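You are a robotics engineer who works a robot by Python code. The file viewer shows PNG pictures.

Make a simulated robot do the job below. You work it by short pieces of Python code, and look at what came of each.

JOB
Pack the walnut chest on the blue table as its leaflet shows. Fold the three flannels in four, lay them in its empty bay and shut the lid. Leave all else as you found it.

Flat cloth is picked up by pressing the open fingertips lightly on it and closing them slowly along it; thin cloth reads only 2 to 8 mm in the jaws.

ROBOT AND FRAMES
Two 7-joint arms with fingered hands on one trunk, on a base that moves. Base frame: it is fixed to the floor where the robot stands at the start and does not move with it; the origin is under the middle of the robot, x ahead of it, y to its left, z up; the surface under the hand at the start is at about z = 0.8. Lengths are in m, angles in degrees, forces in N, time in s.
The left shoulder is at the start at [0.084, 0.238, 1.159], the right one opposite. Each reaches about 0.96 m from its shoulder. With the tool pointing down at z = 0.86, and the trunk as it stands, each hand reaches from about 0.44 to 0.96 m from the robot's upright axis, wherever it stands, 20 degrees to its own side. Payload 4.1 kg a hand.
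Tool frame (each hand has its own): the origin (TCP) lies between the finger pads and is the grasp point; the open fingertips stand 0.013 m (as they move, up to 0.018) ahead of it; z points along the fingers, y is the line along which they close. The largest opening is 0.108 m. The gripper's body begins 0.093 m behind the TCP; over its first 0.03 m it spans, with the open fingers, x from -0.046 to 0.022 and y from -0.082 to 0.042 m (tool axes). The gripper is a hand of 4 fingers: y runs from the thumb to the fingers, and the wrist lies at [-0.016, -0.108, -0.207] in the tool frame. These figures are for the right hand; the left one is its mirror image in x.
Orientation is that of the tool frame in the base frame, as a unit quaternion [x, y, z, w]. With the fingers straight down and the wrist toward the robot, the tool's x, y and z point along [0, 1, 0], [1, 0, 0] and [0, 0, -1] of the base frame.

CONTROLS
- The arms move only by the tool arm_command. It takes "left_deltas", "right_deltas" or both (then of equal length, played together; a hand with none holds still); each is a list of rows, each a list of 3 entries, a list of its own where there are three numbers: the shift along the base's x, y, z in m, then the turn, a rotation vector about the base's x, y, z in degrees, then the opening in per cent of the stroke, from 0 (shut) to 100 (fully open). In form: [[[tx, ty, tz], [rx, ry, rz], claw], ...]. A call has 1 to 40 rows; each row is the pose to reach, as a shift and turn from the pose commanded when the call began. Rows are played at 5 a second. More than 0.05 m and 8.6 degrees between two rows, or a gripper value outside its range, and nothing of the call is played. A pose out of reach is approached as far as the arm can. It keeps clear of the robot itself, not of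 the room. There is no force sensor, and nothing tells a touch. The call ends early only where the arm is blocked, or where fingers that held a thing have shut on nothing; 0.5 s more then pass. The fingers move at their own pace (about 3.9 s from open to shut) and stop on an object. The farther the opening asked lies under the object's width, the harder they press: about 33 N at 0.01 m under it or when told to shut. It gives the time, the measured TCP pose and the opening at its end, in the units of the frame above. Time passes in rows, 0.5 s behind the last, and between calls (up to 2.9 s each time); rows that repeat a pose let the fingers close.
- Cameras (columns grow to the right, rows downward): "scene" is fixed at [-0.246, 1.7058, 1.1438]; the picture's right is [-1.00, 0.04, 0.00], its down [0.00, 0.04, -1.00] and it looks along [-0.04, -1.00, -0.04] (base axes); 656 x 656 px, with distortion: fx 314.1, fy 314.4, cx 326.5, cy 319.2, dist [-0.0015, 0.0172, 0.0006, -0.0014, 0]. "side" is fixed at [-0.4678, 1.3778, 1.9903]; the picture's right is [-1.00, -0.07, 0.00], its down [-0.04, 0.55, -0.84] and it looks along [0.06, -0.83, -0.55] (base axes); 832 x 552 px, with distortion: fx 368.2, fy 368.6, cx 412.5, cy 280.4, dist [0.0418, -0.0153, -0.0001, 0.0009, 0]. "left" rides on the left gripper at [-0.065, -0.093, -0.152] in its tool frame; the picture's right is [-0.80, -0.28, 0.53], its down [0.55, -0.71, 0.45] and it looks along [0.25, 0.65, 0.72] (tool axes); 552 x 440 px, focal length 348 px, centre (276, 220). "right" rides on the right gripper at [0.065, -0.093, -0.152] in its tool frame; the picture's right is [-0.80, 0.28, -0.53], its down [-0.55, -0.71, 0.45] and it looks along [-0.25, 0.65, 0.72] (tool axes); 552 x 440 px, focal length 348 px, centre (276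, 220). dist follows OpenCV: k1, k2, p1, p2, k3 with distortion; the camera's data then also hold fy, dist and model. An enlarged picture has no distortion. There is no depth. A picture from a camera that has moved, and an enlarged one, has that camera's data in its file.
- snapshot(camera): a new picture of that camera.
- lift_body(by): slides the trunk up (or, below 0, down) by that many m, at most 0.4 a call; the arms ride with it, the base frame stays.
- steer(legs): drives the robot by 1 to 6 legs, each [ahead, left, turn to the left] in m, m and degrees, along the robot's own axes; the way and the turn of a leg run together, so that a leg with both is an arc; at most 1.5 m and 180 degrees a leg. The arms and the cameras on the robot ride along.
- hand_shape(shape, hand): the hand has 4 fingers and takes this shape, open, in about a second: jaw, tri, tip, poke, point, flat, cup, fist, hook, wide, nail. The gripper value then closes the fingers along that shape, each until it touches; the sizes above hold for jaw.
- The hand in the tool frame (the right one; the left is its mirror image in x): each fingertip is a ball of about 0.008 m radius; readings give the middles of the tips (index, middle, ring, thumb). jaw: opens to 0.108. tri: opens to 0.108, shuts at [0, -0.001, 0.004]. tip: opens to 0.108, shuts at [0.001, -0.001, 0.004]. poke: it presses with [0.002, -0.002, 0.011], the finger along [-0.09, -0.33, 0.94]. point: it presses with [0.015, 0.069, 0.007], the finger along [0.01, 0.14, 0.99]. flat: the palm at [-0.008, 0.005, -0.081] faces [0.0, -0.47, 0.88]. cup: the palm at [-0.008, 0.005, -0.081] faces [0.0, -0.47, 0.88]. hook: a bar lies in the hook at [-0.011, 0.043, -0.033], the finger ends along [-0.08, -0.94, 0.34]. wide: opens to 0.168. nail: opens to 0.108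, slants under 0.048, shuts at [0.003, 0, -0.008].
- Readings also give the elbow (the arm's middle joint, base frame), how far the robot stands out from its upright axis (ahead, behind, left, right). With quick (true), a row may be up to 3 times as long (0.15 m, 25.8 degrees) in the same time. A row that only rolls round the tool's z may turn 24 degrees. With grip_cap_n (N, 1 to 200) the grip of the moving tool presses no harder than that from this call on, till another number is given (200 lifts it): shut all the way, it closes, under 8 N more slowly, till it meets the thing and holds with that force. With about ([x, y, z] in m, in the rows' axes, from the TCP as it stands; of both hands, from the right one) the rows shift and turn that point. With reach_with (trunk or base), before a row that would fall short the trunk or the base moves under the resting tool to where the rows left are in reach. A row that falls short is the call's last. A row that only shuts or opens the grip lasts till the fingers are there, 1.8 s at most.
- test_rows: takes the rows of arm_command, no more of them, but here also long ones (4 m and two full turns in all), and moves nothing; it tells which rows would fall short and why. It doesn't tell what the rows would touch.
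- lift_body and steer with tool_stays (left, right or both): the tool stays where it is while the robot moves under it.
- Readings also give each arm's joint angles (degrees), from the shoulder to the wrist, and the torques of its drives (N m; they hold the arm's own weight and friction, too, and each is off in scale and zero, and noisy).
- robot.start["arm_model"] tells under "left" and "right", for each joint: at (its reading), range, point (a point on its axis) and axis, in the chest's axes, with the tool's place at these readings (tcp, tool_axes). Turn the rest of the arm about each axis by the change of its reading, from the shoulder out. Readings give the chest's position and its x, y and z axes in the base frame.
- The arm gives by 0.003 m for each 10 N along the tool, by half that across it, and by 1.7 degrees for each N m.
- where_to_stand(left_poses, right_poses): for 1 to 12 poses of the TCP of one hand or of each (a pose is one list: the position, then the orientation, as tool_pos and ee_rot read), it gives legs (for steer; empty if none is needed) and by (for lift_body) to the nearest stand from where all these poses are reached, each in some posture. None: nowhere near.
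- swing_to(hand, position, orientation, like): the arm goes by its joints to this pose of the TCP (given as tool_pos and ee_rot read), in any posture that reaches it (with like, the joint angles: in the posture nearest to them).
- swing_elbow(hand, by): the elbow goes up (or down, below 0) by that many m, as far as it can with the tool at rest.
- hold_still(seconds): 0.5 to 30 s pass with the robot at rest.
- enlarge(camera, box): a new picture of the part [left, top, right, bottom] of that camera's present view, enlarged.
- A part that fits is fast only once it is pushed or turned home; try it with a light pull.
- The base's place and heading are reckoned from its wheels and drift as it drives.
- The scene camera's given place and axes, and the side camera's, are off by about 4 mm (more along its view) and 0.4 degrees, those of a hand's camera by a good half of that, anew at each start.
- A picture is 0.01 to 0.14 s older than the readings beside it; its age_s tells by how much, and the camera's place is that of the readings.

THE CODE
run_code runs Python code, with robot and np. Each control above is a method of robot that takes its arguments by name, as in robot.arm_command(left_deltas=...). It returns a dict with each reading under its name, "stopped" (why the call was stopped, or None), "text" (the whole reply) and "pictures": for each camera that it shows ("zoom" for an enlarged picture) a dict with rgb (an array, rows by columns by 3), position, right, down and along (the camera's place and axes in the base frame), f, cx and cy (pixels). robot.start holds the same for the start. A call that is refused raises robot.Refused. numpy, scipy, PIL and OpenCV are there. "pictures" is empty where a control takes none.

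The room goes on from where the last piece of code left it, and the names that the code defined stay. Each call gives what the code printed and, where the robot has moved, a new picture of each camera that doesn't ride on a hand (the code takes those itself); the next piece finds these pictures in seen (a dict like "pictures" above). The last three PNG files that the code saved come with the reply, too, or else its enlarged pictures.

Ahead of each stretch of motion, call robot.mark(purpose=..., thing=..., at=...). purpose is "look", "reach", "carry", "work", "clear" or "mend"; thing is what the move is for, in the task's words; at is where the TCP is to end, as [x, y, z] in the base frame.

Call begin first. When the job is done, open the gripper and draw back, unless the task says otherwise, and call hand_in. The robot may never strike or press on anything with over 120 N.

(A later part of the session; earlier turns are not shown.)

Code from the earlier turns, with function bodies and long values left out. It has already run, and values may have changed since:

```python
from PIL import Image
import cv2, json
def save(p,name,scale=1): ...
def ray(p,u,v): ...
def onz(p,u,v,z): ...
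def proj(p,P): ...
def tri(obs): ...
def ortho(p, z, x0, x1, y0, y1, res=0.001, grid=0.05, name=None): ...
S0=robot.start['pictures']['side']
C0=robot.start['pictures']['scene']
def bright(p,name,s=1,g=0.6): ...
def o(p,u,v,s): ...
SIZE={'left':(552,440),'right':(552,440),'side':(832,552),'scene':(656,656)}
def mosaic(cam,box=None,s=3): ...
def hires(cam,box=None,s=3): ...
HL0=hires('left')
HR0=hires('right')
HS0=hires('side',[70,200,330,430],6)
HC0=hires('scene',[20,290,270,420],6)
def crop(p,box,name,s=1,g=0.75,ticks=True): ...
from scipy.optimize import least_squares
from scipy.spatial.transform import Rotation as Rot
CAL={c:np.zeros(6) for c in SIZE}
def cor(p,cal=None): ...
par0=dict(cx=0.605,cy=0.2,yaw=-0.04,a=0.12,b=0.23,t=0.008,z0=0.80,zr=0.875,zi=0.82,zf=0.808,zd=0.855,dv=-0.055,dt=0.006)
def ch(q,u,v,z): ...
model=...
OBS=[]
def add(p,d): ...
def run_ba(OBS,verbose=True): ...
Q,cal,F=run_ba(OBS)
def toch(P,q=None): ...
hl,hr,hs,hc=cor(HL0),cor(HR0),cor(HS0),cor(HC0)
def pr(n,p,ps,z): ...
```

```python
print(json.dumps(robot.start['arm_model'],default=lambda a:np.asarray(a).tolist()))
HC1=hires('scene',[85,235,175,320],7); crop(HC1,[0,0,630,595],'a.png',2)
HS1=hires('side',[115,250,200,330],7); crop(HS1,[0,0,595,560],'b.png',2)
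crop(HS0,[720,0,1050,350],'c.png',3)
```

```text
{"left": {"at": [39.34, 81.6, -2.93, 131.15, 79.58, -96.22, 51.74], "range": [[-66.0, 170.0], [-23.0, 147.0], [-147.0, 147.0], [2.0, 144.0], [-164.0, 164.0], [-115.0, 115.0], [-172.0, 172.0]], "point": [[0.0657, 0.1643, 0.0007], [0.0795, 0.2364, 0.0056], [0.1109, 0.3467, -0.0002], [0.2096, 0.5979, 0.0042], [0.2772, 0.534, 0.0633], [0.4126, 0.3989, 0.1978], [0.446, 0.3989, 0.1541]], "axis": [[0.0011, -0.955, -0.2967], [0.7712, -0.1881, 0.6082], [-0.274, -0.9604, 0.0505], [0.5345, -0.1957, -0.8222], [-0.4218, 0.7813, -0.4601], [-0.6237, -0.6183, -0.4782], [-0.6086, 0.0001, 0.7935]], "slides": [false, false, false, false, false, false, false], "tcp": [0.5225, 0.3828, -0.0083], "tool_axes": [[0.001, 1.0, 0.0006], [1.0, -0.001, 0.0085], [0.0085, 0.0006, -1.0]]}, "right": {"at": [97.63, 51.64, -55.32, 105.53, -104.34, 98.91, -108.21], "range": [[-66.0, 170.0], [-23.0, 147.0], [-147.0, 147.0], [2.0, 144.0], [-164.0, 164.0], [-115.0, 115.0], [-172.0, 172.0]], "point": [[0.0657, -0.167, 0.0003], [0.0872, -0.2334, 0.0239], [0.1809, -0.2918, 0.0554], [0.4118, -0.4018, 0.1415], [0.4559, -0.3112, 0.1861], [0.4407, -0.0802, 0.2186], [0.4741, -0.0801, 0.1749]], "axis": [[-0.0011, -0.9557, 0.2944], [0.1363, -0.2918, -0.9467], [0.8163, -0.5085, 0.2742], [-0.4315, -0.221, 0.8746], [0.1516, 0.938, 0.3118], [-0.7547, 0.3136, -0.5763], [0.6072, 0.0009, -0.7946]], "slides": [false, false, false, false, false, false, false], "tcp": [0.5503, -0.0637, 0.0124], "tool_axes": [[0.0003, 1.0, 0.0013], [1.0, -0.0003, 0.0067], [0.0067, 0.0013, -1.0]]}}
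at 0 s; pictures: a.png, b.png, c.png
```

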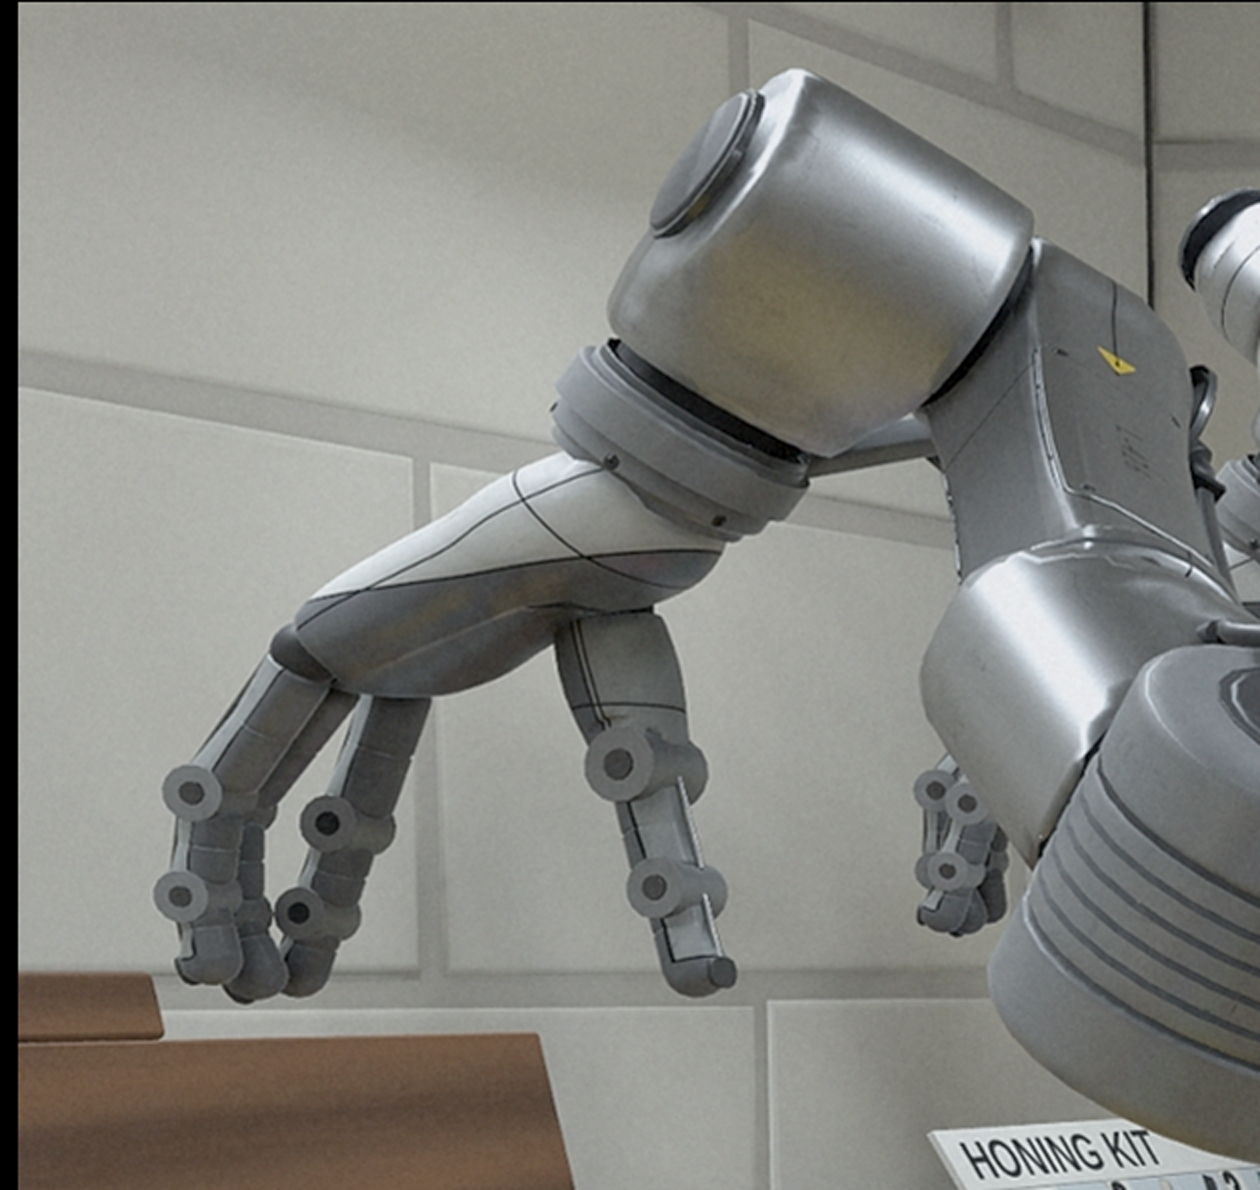

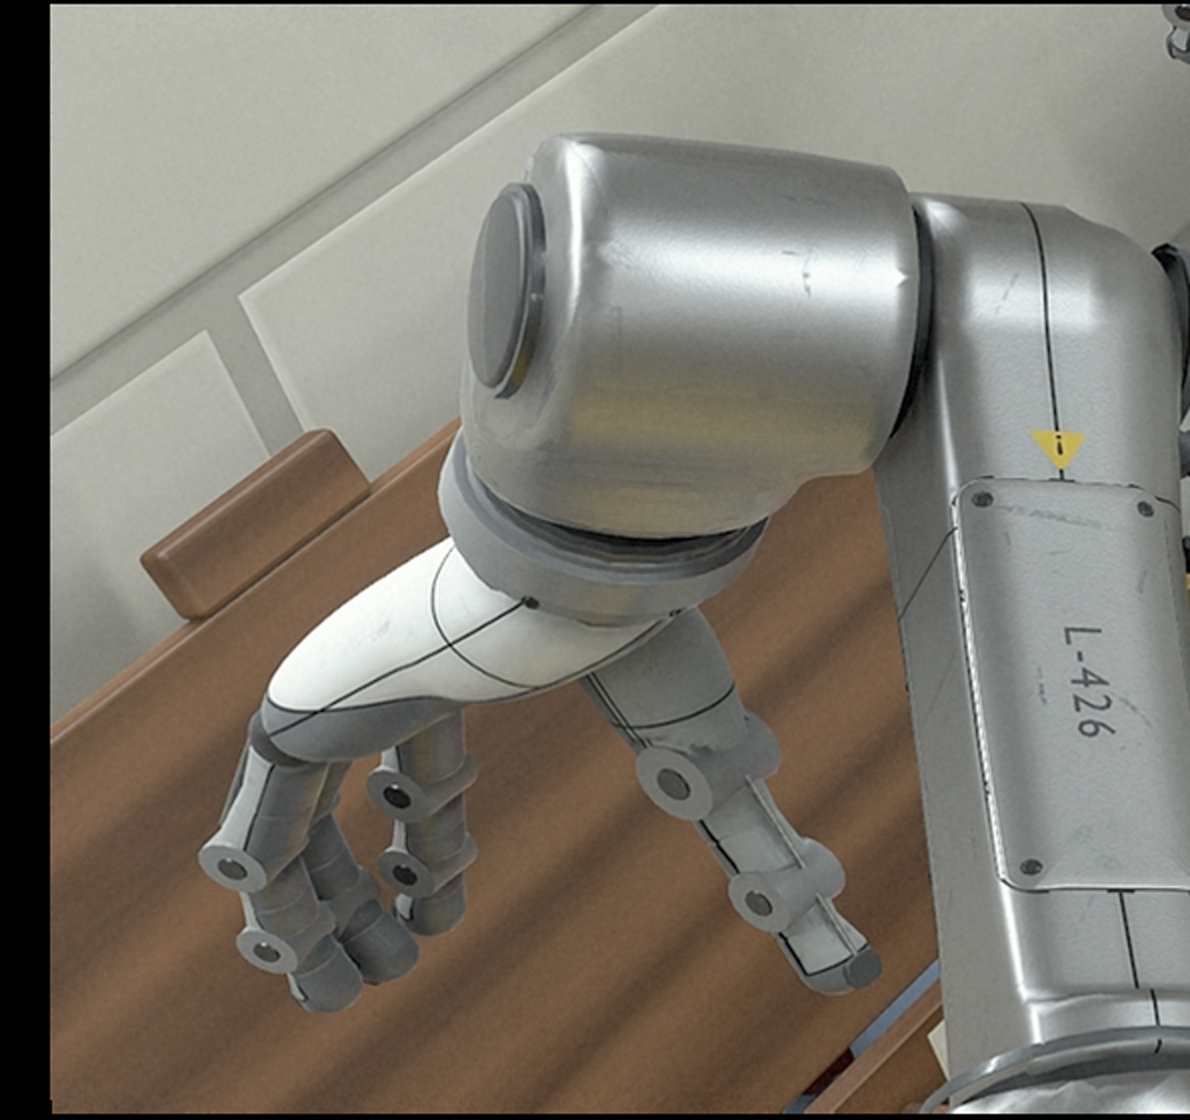

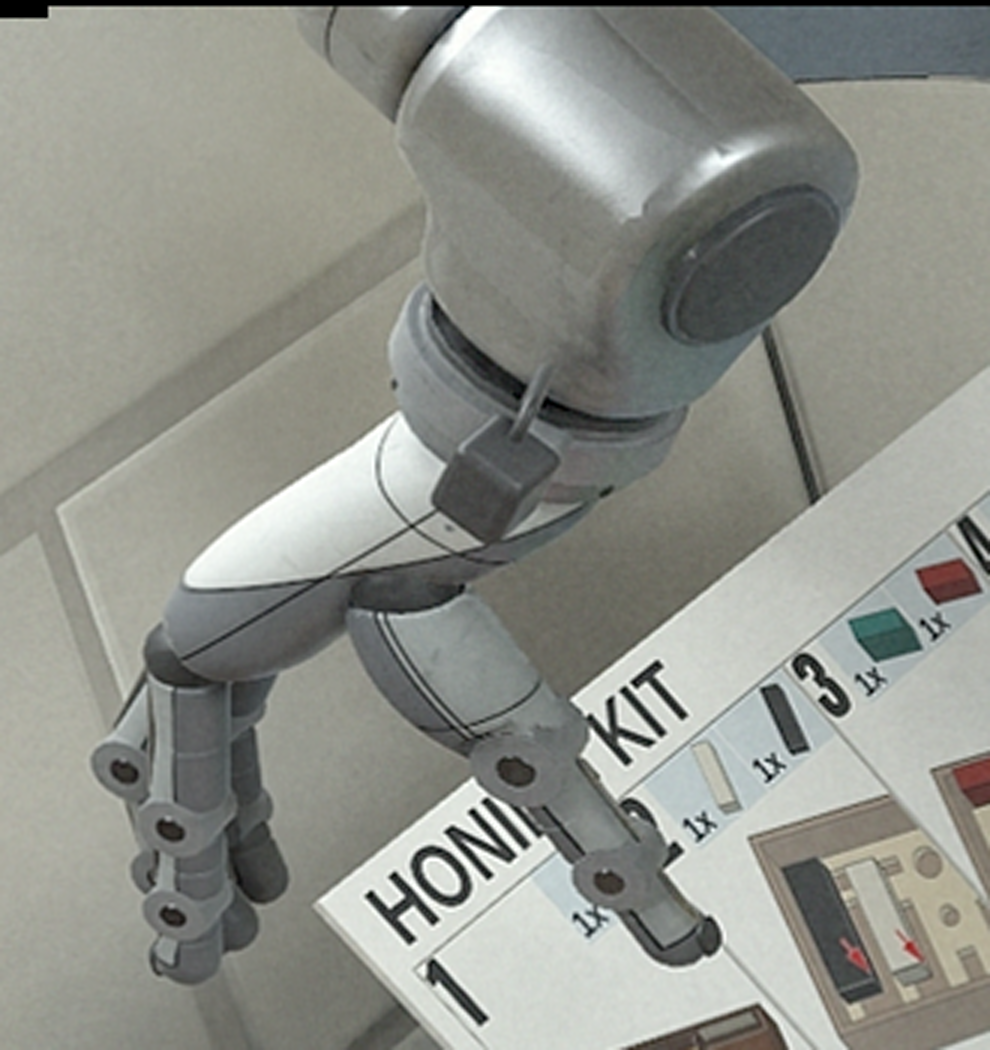

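```python
AM=robot.start['arm_model']
ST=dict(robot.start)
def chestT(st):
    A=np.array(st['chest axes']).T; U,_,V=np.linalg.svd(A); return U@V,np.array(st['chest position'],float)
def rodr(a,t):
    K=np.array([[0,-a[2],a[1]],[a[2],0,-a[0]],[-a[1],a[0],0]]); return np.eye(3)+np.sin(t)*K+(1-np.cos(t))*K@K
_M={}
for h in('left','right'):
    m=AM[h]; ax=np.array(m['axis'],float); ax/=np.linalg.norm(ax,axis=1)[:,None]
    A=np.array(m['tool_axes']).T; U,_,V=np.linalg.svd(A)
    _M[h]=(np.radians(m['at']),np.array(m['point'],float),ax,np.array(m['tcp'],float),U@V,np.radians(m['range']))
def fk(h,q,C):
    at,pt,ax,tcp,TA,_=_M[h]; R,t=C[0].copy(),C[1].copy(); P=[];A=[]
    for i in range(7):
        P.append(R@pt[i]+t);A.append(R@ax[i])
        Ri=rodr(ax[i],q[i]-at[i]); t=t+R@(pt[i]-Ri@pt[i]); R=R@Ri
    return R@tcp+t,R@TA,np.array(P),np.array(A)
def ik(h,p,R,q0,C,iters=60,null=0.0):
    q=q0.copy(); lim=_M[h][5]; mid=lim.mean(1); hw=(lim[:,1]-lim[:,0])/2
    for _ in range(iters):
        pp,RR,P,A=fk(h,q,C)
        e=np.concatenate([p-pp,0.3*Rot.from_matrix(R@RR.T).as_rotvec()])
        J=np.concatenate([np.cross(A,pp-P).T,0.3*A.T])
        Ji=J.T@np.linalg.inv(J@J.T+1e-4*np.eye(6))
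        g=-((q-mid)/hw)**7*null
        dq=Ji@e+(np.eye(7)-Ji@J)@g
        m=np.abs(dq).max()
        if m>0.2: dq*=0.2/m
        q=np.clip(q+dq,lim[:,0]+0.02,lim[:,1]-0.02)
        if m<2e-4: break
    pp,RR,P,A=fk(h,q,C)
    return q,np.linalg.norm(p-pp)+0.3*np.linalg.norm(Rot.from_matrix(R@RR.T).as_rotvec())
def caps(h,q,C):
    p,R,P,A=fk(h,q,C); sx=1 if h=='right' else -1
    T=lambda x,y,z:p+R@np.array([sx*x,y,z])
    a6=A[5]; a4=A[3]
    return dict(upper=(P[1],P[3],0.07),elbow=(P[3]-0.06*a4,P[3]+0.06*a4,0.065),fore0=(P[3],P[4],0.055),
      fore1=(P[4]+0.055*a6,P[5]+0.075*a6,0.04),wrist=(P[5]-0.012*a6,P[5]+0.08*a6,0.042),flange=(P[5],T(-0.016,-0.065,-0.15),0.042),
      palm1=(T(0.003,-0.05,-0.135),T(0.005,0.022,-0.095),0.021),palm2=(T(-0.03,-0.05,-0.135),T(-0.03,0.022,-0.09),0.021),cam=(T(0.065,-0.093,-0.152),T(0.066,-0.098,-0.16),0.02))
def draw(p,cs,name,s=1):
    im=np.ascontiguousarray(p['rgb']).copy()
    for k,(a,b,r) in cs:
        for t in np.linspace(0,1,4):
            c=a+(b-a)*t; uv=proj(p,c)[0]; d=(c-p['position'])@p['along']
            cv2.circle(im,(int(uv[0]),int(uv[1])),int(r*p['f']/d),(255,0,0),1)
    Image.fromarray(im).save(name)
C=chestT(ST)
cs=[]
for h in('left','right'):
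    q=np.radians(ST[h+'_joint angles']); print(fk(h,q,C)[0],ST[h+'_tool_pos']); cs+=list(caps(h,q,C).items())
HS2=hires('side',[110,170,380,400],5); HC2=hires('scene',[80,220,310,360],6)
draw(cor(HS2),cs,'a.png'); draw(cor(HC2),cs,'b.png')
```

```text
[0.52685763 0.38442508 1.14272654] [0.531, 0.3855, 1.1401]
[ 0.55451885 -0.06195916  1.16375275] [0.559, -0.0609, 1.1616]
at 0 s; pictures: a.png, b.png
```

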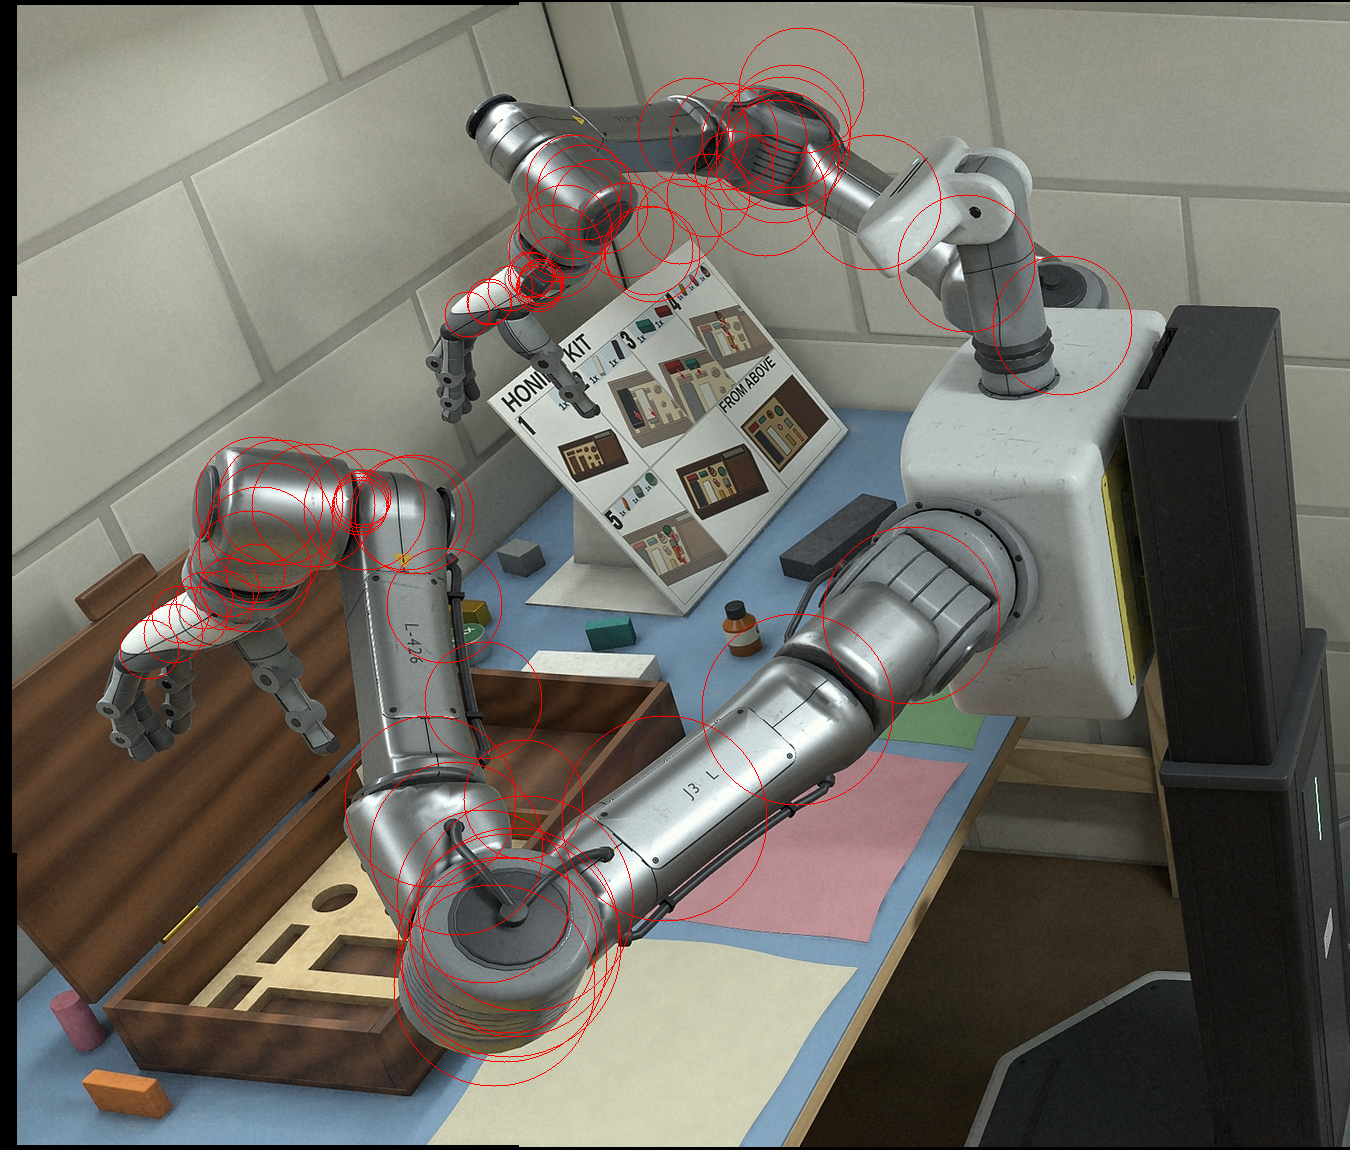

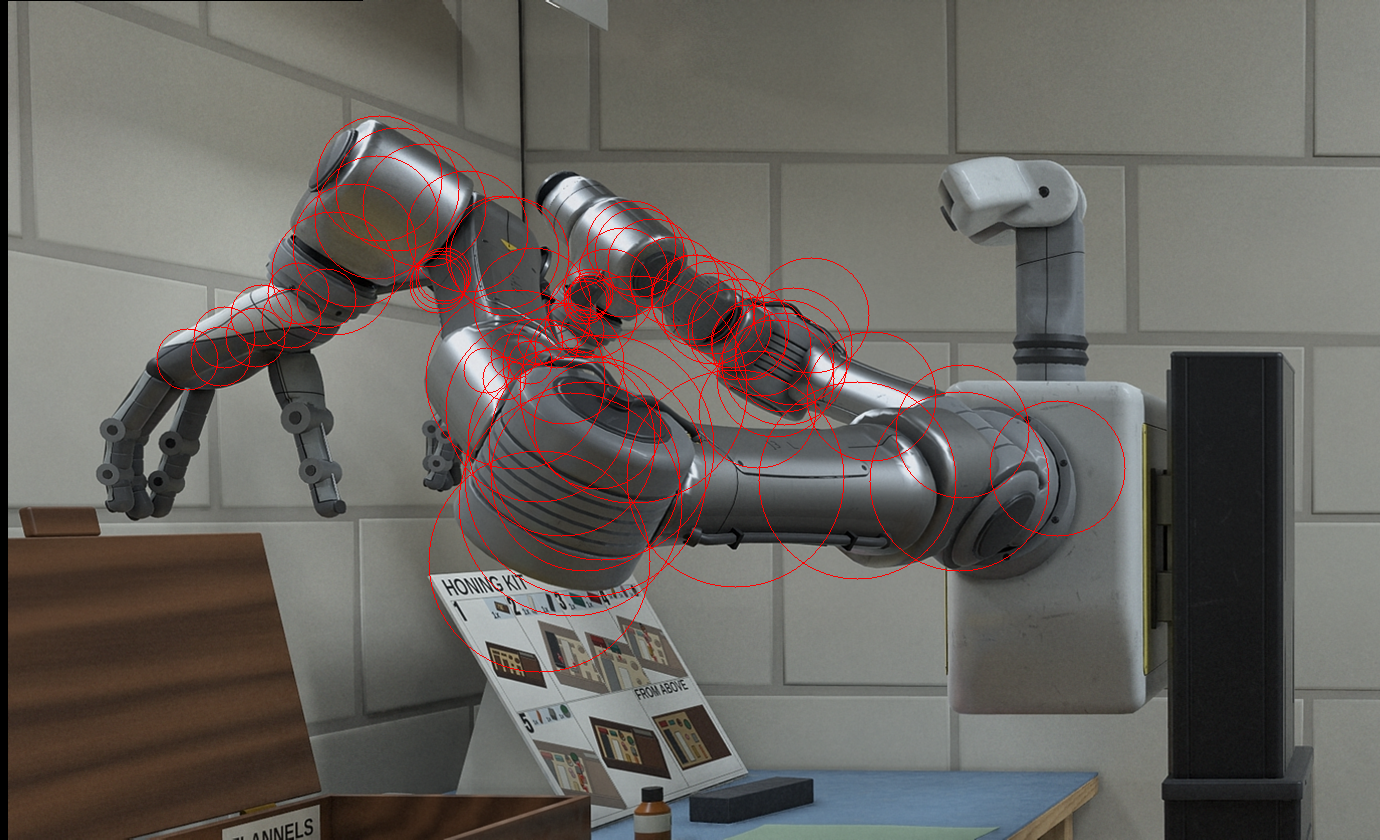

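```python
from scipy.ndimage import map_coordinates, gaussian_filter
def caps(h,q,C):
    p,R,P,A=fk(h,q,C); sx=1 if h=='right' else -1
    T=lambda x,y,z:p+R@np.array([sx*x,y,z])
    a6=A[5]*(-sx); a4=A[3]
    return dict(upper=(P[1],P[3],0.055),elbow=(P[3]-0.03*a4,P[3]+0.03*a4,0.065),fore0=(P[3],P[4],0.055),
      fore1=(P[4]+0.02*a6,P[5]+0.075*a6,0.04),wrist=(P[5]-0.012*a6,P[5]+0.08*a6,0.042),flange=(P[5],T(-0.016,-0.068,-0.155),0.04),
      palm1=(T(0.003,-0.05,-0.135),T(0.005,0.022,-0.095),0.021),palm2=(T(-0.03,-0.05,-0.135),T(-0.03,0.022,-0.09),0.021),cam=(T(0.065,-0.093,-0.152),T(0.066,-0.098,-0.16),0.02))
def Rz(a): return np.array([[np.cos(a),-np.sin(a),0],[np.sin(a),np.cos(a),0],[0,0,1.]])
def box_pts(c,R,dims,campos,n=14,sil=False,ch_=0.0003):
    # c = centre of the bottom face; returns points, tangents
    L,W,Hh=dims; hs=np.array([L/2,W/2,Hh/2]); cc=c+R[:,2]*Hh/2; loc=R.T@(campos-cc)
    sel=[]
    for ax in range(3):
        i,j=[k for k in range(3) if k!=ax]
        for si in(-1,1):
            for sj in(-1,1):
                vi=si*loc[i]>hs[i]; vj=sj*loc[j]>hs[j]
                if (vi!=vj) or (vi and vj and not sil): sel.append((ax,i,j,si,sj))
    return sel
def box_eval(c,R,dims,sel,n=14,ch_=0.0002):
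    hs=np.array(dims)/2; cc=c+R[:,2]*hs[2]; P=[];T=[]
    for ax,i,j,si,sj in sel:
        t=np.linspace(-0.85,0.85,n); p=np.zeros((n,3)); p[:,ax]=t*hs[ax]; p[:,i]=si*(hs[i]-ch_); p[:,j]=sj*(hs[j]-ch_)
        P.append(cc+p@R.T); T.append(np.tile(R[:,ax],(n,1)))
    return np.concatenate(P),np.concatenate(T)
def cyl_eval(c,R,r,h0,h1,campos,n=40,top=True,bot=True):
    loc=R.T@(campos-c); a0=np.arctan2(loc[1],loc[0]); da=np.arccos(min(1,r/np.hypot(loc[0],loc[1])));P=[];T=[]
    def arc(a,z):
        P.append(c+np.stack([r*np.cos(a),r*np.sin(a),np.full(len(a),z)],1)@R.T);T.append(np.stack([-np.sin(a),np.cos(a),0*a],1)@R.T)
    if top: arc(np.linspace(0,2*np.pi,n,endpoint=False),h1)
    if bot: arc(a0+np.linspace(-da,da,n//2)*0.95,h0)
    for s in(-1,1):
        a=a0+s*da; z=np.linspace(h0,h1,12)[1:-1]
        P.append(c+np.stack([np.full(10,r*np.cos(a)),np.full(10,r*np.sin(a)),z],1)@R.T);T.append(np.tile(R[:,2],(10,1)))
    return np.concatenate(P),np.concatenate(T)
def sm(p):
    if '_sm' not in p: p['_sm']=gaussian_filter((np.asarray(p['rgb'],np.float32)/255.)**0.7*255,(0.9,0.9,0))
    return p['_sm']
def find_edges(p,pc,P,T,w,thr=1.5):
    im=sm(p); uv=proj(pc,P); t=proj(pc,P+T*0.0005)-uv; t/=np.linalg.norm(t,axis=1)[:,None]+1e-12; nrm=np.stack([-t[:,1],t[:,0]],1)
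    s=np.arange(-w-1,w+1.01,0.5); prof=0
    for k in(-2,0,2):
        xy=uv[:,None,:]+nrm[:,None,:]*s[None,:,None]+k*t[:,None,:]-0.5
        prof=prof+np.stack([map_coordinates(im[...,c],[xy[...,1],xy[...,0]],order=1,mode='nearest') for c in range(3)],-1)/3
    g=np.linalg.norm(prof[:,2:]-prof[:,:-2],axis=-1); s2=s[1:-1]
    gw=g*np.exp(-0.5*(s2/(w*0.9))**2)
    i=np.clip(gw.argmax(1),1,len(s2)-2); r=np.arange(len(P))
    a,b,c=g[r,i-1],g[r,i],g[r,i+1]; den=a-2*b+c
    off=s2[i]+0.5*np.clip(0.5*(a-c)/np.where(np.abs(den)<1e-6,-1,den),-1,1)
    Hh,W=im.shape[:2]
    ok=(b>thr)&(b>=a)&(b>=c)&(uv[:,0]>3)&(uv[:,0]<W-3)&(uv[:,1]>3)&(uv[:,1]<Hh-3)&(((P-pc['position'])@pc['along'])>0.02)
    if '_mask' in p:
        ok&=~p['_mask'][np.clip(uv[:,1].astype(int),0,Hh-1),np.clip(uv[:,0].astype(int),0,W-1)]
    return uv+nrm*off[:,None],nrm,ok
def efit(pics,make,x0,sig,ws=(14,8,5,3,3),show=None,camf=None,zoom=None,pad=40):
    # make(x_init,pc,i) -> function x -> (P,T)
    x=np.array(x0,float); x0=x.copy(); sig=np.array(sig,float)
    camf=camf or (lambda x,i:cor(pics[i]))
    for w in ws:
        D=[]
        for i,p in enumerate(pics):
            pc=camf(x,i); f=make(x,pc,i); P,T=f(x); sm(p); e,n,ok=find_edges(p,pc,P,T,w); D.append((pc,f,e,n,ok))
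        def res(d):
            xx=x+d*sig
            return np.concatenate([(((proj(camf(xx,i),f(xx)[0])-e)*n).sum(1))[ok] for i,(pc,f,e,n,ok) in enumerate(D)]+[(xx-x0)/sig*0.5])
        sol=least_squares(res,np.zeros(len(x)),loss='cauchy',f_scale=max(0.8,w/5),diff_step=None,max_nfev=25)
        r=res(sol.x); x=x+sol.x*sig
    info=dict(n=len(r)-len(x),med=round(float(np.median(np.abs(r))),2),inl=round(float((np.abs(r)<1.2).mean()),2))
    if show:
        ims=[]
        for i,(pc,f,e,n,ok) in enumerate(D):
            uv=proj(camf(x,i),f(x)[0]); ims.append(overlay(pics[i],uv,pad=pad,size=zoom or (1400//max(2,len(pics)))))
        hh=max(a.shape[0] for a in ims)
        Image.fromarray(np.concatenate([np.pad(a,((0,hh-a.shape[0]),(0,4),(0,0))) for a in ims],1)).save(show)
    return x,info,D
def overlay(p,uv,pad=40,size=700,uv2=None):
    Hh,W=p['rgb'].shape[:2]; al=uv if uv2 is None else np.concatenate([uv,uv2])
    l,t=np.clip(al.min(0)-pad,0,[W-20,Hh-20]).astype(int); r,b=np.clip(al.max(0)+pad,[l+20,t+20],[W,Hh]).astype(int)
    s=size/max(r-l,b-t); a=cv2.resize(((p['rgb'][t:b,l:r]/255.)**0.7*255).astype(np.uint8),None,fx=s,fy=s,interpolation=cv2.INTER_CUBIC)
    for arr,col in((uv,(255,0,0)),(uv2,(0,255,0))):
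        if arr is None: continue
        for u,v in arr:
            if abs(u)<1e4 and abs(v)<1e4: cv2.circle(a,(int(((u-l)*s-0.5)*16),int(((v-t)*s-0.5)*16)),20,col,-1,cv2.LINE_AA,4)
    return a
Z0=0.7993
def fitbox(pics,x0,sig=(0.01,0.01,0.2,0.004,0.004,0.004),z0=None,sil=False,**kw):
    z=Z0 if z0 is None else z0
    def make(x,pc,i):
        sel=box_pts(np.array([x[0],x[1],z]),Rz(x[2]),x[3:6],pc['position'],sil=sil)
        return lambda y:box_eval(np.array([y[0],y[1],z]),Rz(y[2]),y[3:6],sel)
    x,info,D=efit(pics,make,x0,sig,**kw)
    print('xy',x[:2].round(4),'yaw',np.degrees(x[2]).round(2),'dims',x[3:].round(4),info); return x
def fitcyl(pics,x0,sig=(0.01,0.01,0.003,0.004),z0=None,**kw):
    z=Z0 if z0 is None else z0
    def make(x,pc,i): return lambda y:cyl_eval(np.array([y[0],y[1],z]),np.eye(3),y[2],0,y[3],pc['position'])
    x,info,D=efit(pics,make,x0,sig,**kw); print('xy',x[:2].round(4),'r,h',x[2:].round(4),info); return x
PT={}
PT['black']=fitbox([HS0,HC0],[0.451,-0.389,np.radians(72),0.149,0.049,0.027],ws=(6,4,3,2),show='a.png')
PT['white']=fitbox([HR0,HS0],[0.6145,-0.110,0.0,0.129,0.039,0.026],ws=(6,4,3,2),show='b.png')
PT['teal']=fitbox([HR0,HS0],[0.628,-0.180,np.radians(19),0.043,0.015,0.031],ws=(6,4,3,2),show='c.png')
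print('shelf',tri([(S0,210,103),(C0,181,219)]))
```

```text
xy [ 0.4502 -0.387 ] yaw 72.47 dims [0.1496 0.0494 0.0276] {'n': 188, 'med': 0.35, 'inl': 1.0}
xy [ 0.6147 -0.1103] yaw 0.19 dims [0.13   0.0397 0.0268] {'n': 153, 'med': 0.13, 'inl': 0.96}
xy [ 0.628  -0.1813] yaw 18.85 dims [0.0436 0.016  0.029 ] {'n': 196, 'med': 0.14, 'inl': 1.0}
shelf (array([ 0.63032594, -0.49253983,  1.72334011]), [0.0133, 0.0133])
at 0 s; pictures: a.png, b.png, c.png
```

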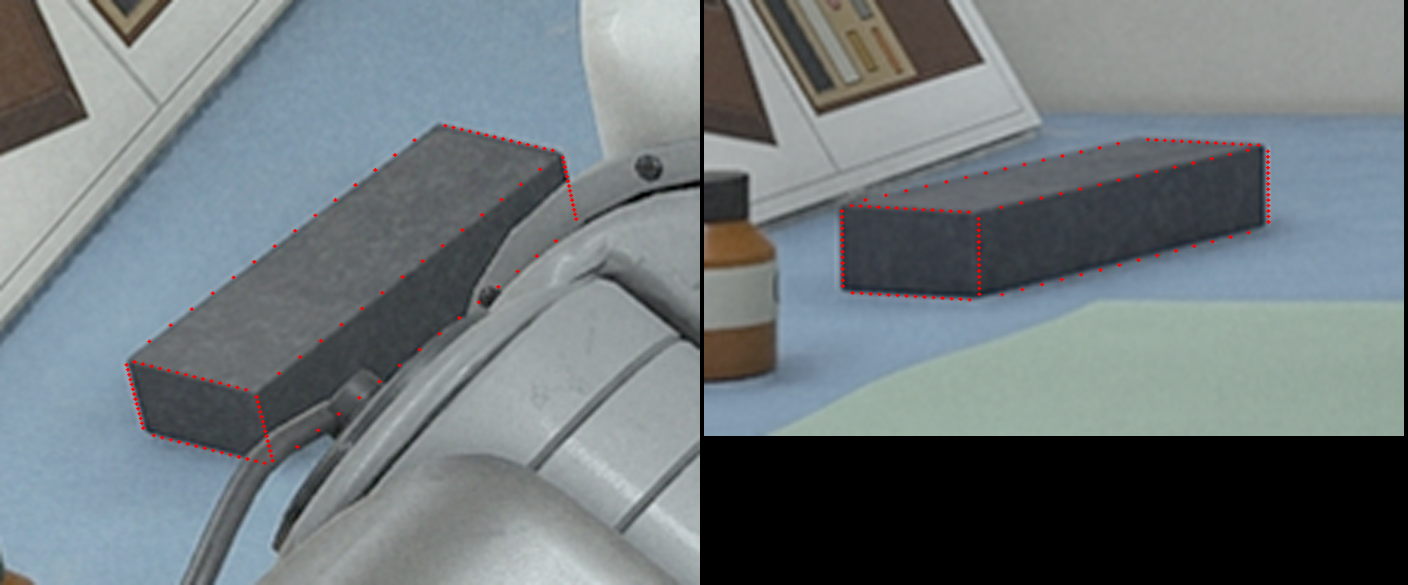

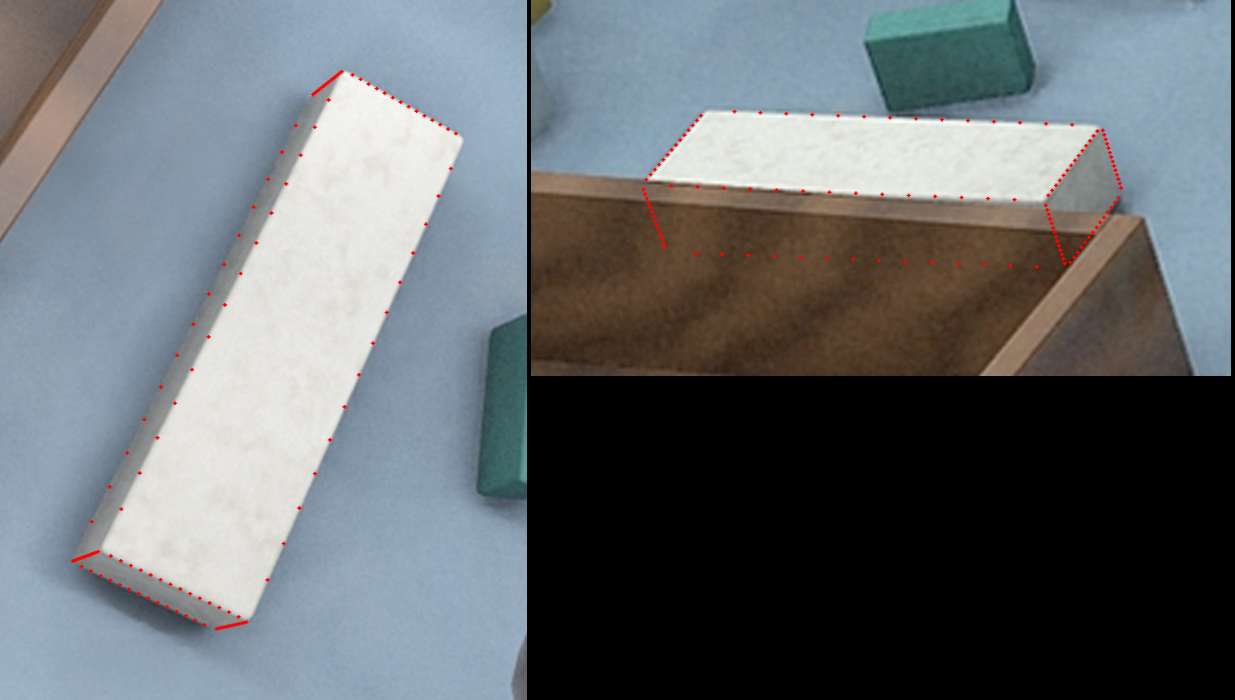

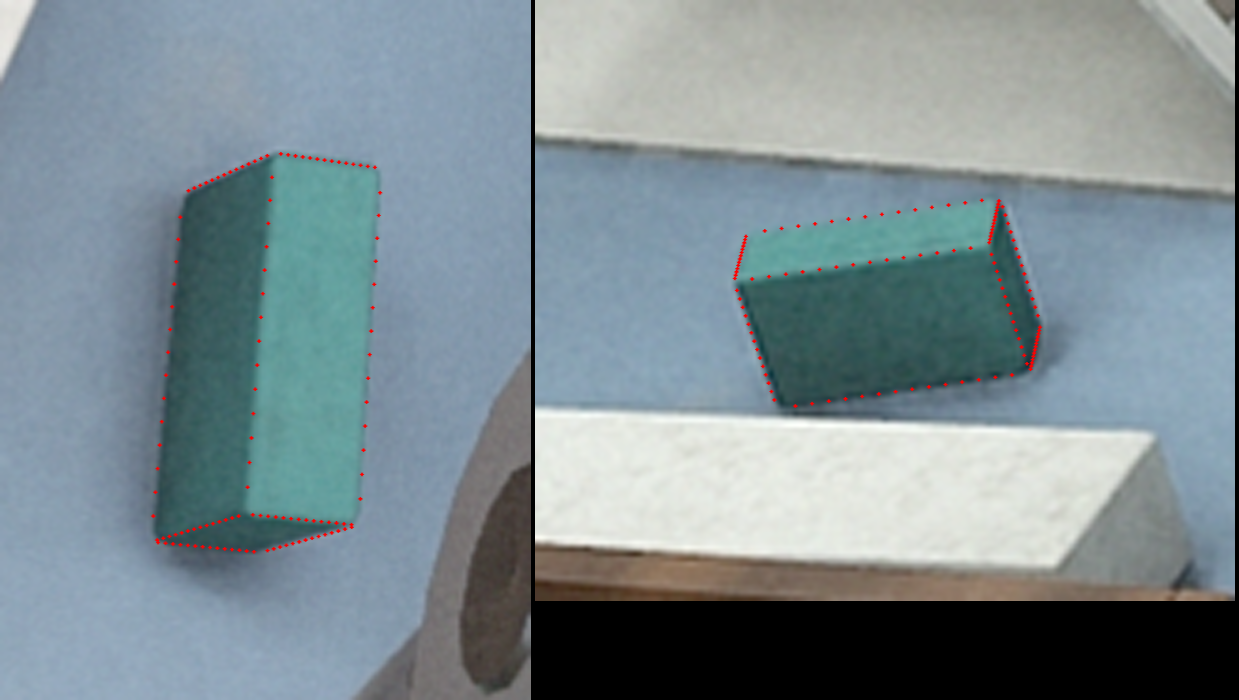

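```python
PK=dict(red=[0.0815,0.170,0.0225,0.062],teal=[0.0785,0.100,0.018,0.046],black=[-0.0197,0.175,0.152,0.052],white=[-0.0296,0.1052,0.132,0.042],brass=[-0.0628,0.045,0.051,0.024],grey=[-0.0075,-0.0122,0.038,0.032],orange=[-0.066,-0.0122,0.057,0.014])
for n,ps in dict(bottle=[(1346,660),(1436,654),(1392,622),(1390,693)],pink=[(1441,777),(1510,775),(1475,749),(1476,803)],wax=[(1473,617),(1603,614),(1540,569),(1537,662)]).items():
    a=np.array([toch(onz(hl,u,v,Q['zi'])) for u,v in ps]); c=a.mean(0); PK[n]=[c[0],c[1],np.linalg.norm(a-c,axis=1).mean()]
def pocket_uv(k,n=10):
    if len(k)==3:
        a=np.linspace(0,2*np.pi,3*n,endpoint=False); return np.stack([k[0]+k[2]*np.cos(a),k[1]+k[2]*np.sin(a)],1),np.stack([-np.sin(a),np.cos(a)],1)
    t=np.linspace(-0.85,0.85,n); P=[];T=[]
    for s in(-1,1):
        P+= [np.stack([k[0]+t*k[2]/2,np.full(n,k[1]+s*k[3]/2)],1),np.stack([np.full(n,k[0]+s*k[2]/2),k[1]+t*k[3]/2],1)]
        T+= [np.tile([1.,0],(n,1)),np.tile([0,1.],(n,1))]
    return np.concatenate(P),np.concatenate(T)
def chw(q,uv,z):
    R=Rz(q['yaw']); uv=np.atleast_2d(uv); return np.c_[uv,np.zeros(len(uv))]@R.T+np.array([q['cx'],q['cy'],0])+np.outer(np.broadcast_to(z,len(uv)),[0,0,1])
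def chd(q,t): return np.c_[t,np.zeros(len(t))]@Rz(q['yaw']).T
def fitpocket(name,pics,q=None,**kw):
    q=q or Q
    def make(x,pc,i):
        def f(y):
            P,T=pocket_uv(y); return chw(q,P,q['zi']),chd(q,T)
        return f
    x,info,D=efit(pics,make,PK[name],[0.002]*len(PK[name]),ws=(4,3,2),**kw); print(name,x.round(4),info); return list(x)
for n in ['red','teal','black','white','brass','grey','bottle','pink','wax']: PK[n]=fitpocket(n,[HL0])
uv=np.concatenate([proj(hl,chw(Q,pocket_uv(k)[0],Q['zi'])) for k in PK.values()]); Image.fromarray(overlay(HL0,uv,size=1100)).save('a.png')
PT['brass']=fitbox([HR0],[0.808,-0.197,np.radians(-5),0.049,0.022,0.024],ws=(10,6,4,3,2),show='b.png')
PT['wax']=fitcyl([HR0],[0.7728,-0.150,0.022,0.028],ws=(6,4,3,2))
PT['pink']=fitcyl([HS0,HC0],[0.794,0.3994,0.011,0.051],ws=(6,4,3,2))
PT['orange']=fitbox([HL0,HS0,HC0],[0.712,0.457,0,0.055,0.012,0.033],ws=(6,4,3,2))
PT['grey']=fitbox([HS0],[0.802,-0.317,np.radians(-17),0.036,0.030,0.03],ws=(8,6,4,3,2),show='c.png')
```

```text
red [0.0818 0.1703 0.0245 0.0625] {'n': 37, 'med': 0.07, 'inl': 1.0}
teal [0.0788 0.1001 0.0185 0.0465] {'n': 40, 'med': 0.05, 'inl': 1.0}
black [-0.0195  0.1753  0.1528  0.0525] {'n': 38, 'med': 0.06, 'inl': 1.0}
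white [-0.0295  0.1052  0.1328  0.0425] {'n': 38, 'med': 0.04, 'inl': 1.0}
brass [-0.0626  0.0452  0.0525  0.0246] {'n': 34, 'med': 0.04, 'inl': 1.0}
grey [-0.0076 -0.012   0.0386  0.0326] {'n': 20, 'med': 0.07, 'inl': 1.0}
bottle [0.0707 0.0421 0.0182] {'n': 28, 'med': 0.07, 'inl': 1.0}
pink [0.0055 0.0451 0.0122] {'n': 30, 'med': 0.03, 'inl': 1.0}
wax [ 0.0556 -0.014   0.0232] {'n': 28, 'med': 0.07, 'inl': 1.0}
xy [ 0.8124 -0.2021] yaw -7.33 dims [0.049  0.0238 0.025 ] {'n': 52, 'med': 0.26, 'inl': 0.98}
xy [ 0.7713 -0.1493] r,h [0.0207 0.0309] {'n': 43, 'med': 0.2, 'inl': 0.94}
xy [0.7969 0.3968] r,h [0.011  0.0509] {'n': 116, 'med': 0.18, 'inl': 0.98}
xy [0.7117 0.4599] yaw -5.7 dims [0.058  0.0129 0.0332] {'n': 224, 'med': 0.22, 'inl': 0.99}
xy [ 0.8027 -0.3186] yaw -16.61 dims [0.0356 0.0292 0.0294] {'n': 113, 'med': 0.12, 'inl': 0.99}
at 0 s; pictures: a.png, b.png, c.png
```

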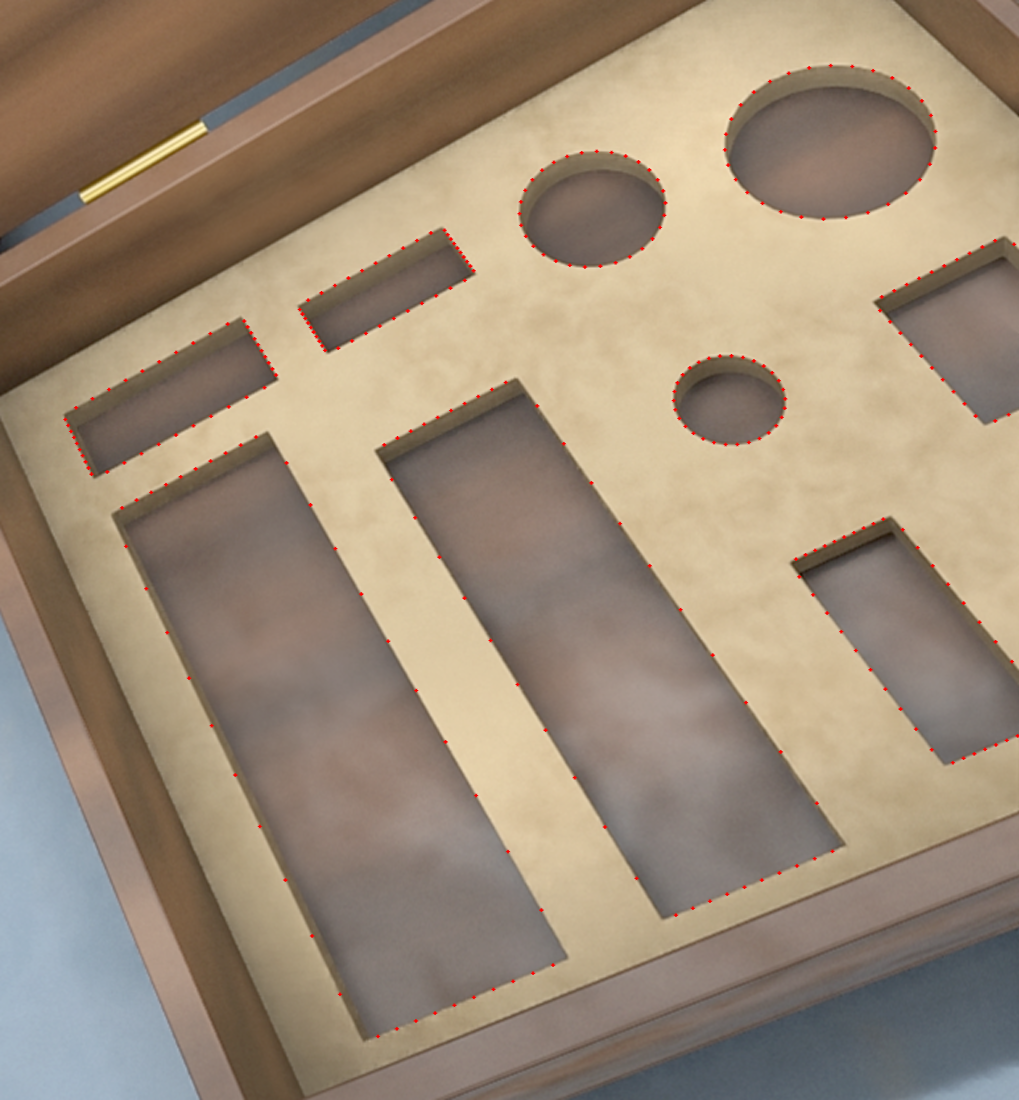

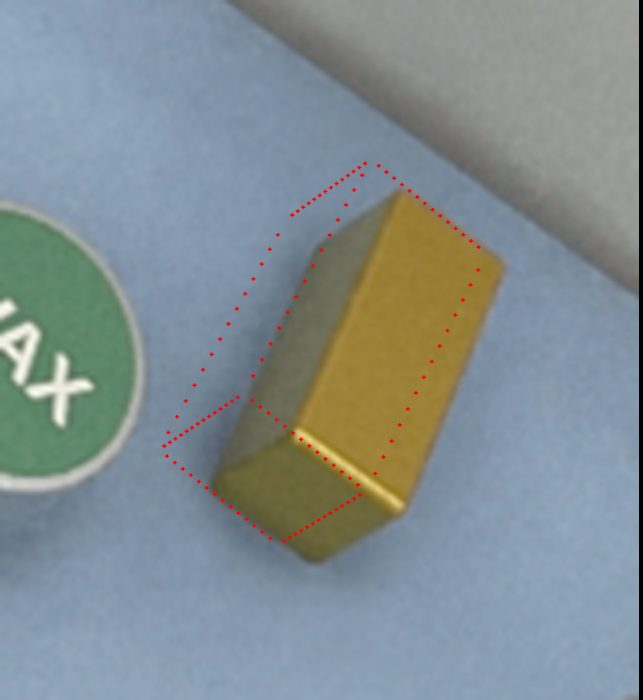

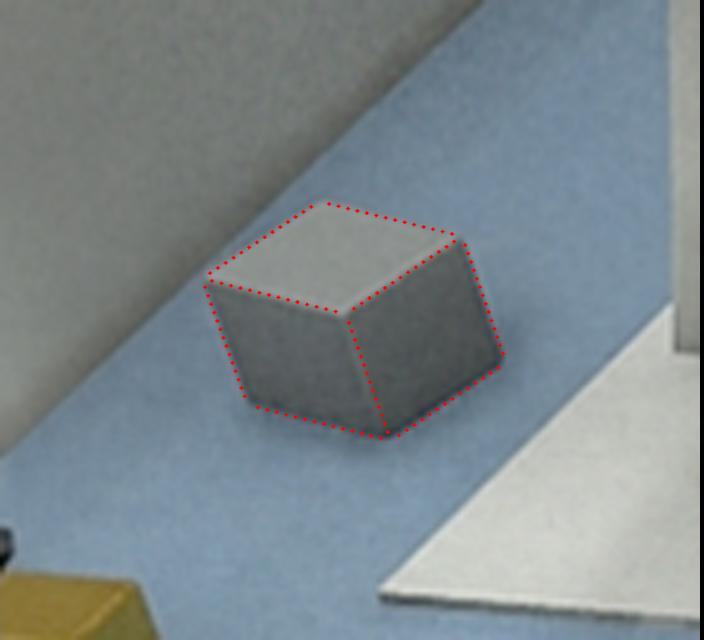

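```python
PT['brass']=fitbox([HR0],[0.812,-0.210,np.radians(-7),0.05,0.022,0.024],ws=(10,6,4,3,2))
print(tri([(hl,416,337),(hs,106,588)]),tri([(hl,416,337),(hs,79,588)]),tri([(hl,389,362),(hs,79,590)]))
print(tri([(hr,1170,345),(hs,553,281)]),tri([(hr,752,22),(hs,463,38)]),tri([(hr,752,22),(hs,359,443)]),tri([(hr,1170,345),(hs,373,425)]))
for a in [(106,588),(553,281),(463,38),(359,443)]:
    for b in [(163,89),(144,90),(570,88),(718,99),(159,421),(177,416)]:
        P,e=tri([(hs,*a),(hc,*b)])
        if e[0]<0.006: print(a,b,P,e)
```

```text
xy [ 0.8119 -0.2086] yaw -4.68 dims [0.0492 0.0217 0.025 ] {'n': 96, 'med': 0.1, 'inl': 1.0}
(array([0.72180824, 0.42574481, 1.21370738]), [0.0255, 0.0255]) (array([0.73340187, 0.42946728, 1.21264745]), [0.0286, 0.0286]) (array([0.7248166 , 0.43647267, 1.21629687]), [0.0292, 0.0292])
(array([ 0.88033904, -0.14689625,  1.13120551]), [0.0012, 0.0012]) (array([0.6791061 , 0.02517509, 1.32337262]), [0.0996, 0.0996]) (array([0.90314607, 0.06435866, 1.10755773]), [0.0034, 0.0034]) (array([ 1.21541352, -0.25974965,  0.94892364]), [0.0378, 0.0378])
(106, 588) (163, 89) [0.90059214 0.28661681 1.1309697 ] [0.0001, 0.0001]
(106, 588) (144, 90) [0.91091853 0.28359885 1.12833097] [0.0047, 0.0047]
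(553, 281) (570, 88) [ 0.87711291 -0.14415301  1.13137328] [0.0006, 0.0006]
at 0 s; pictures: none, as the robot has not moved
```

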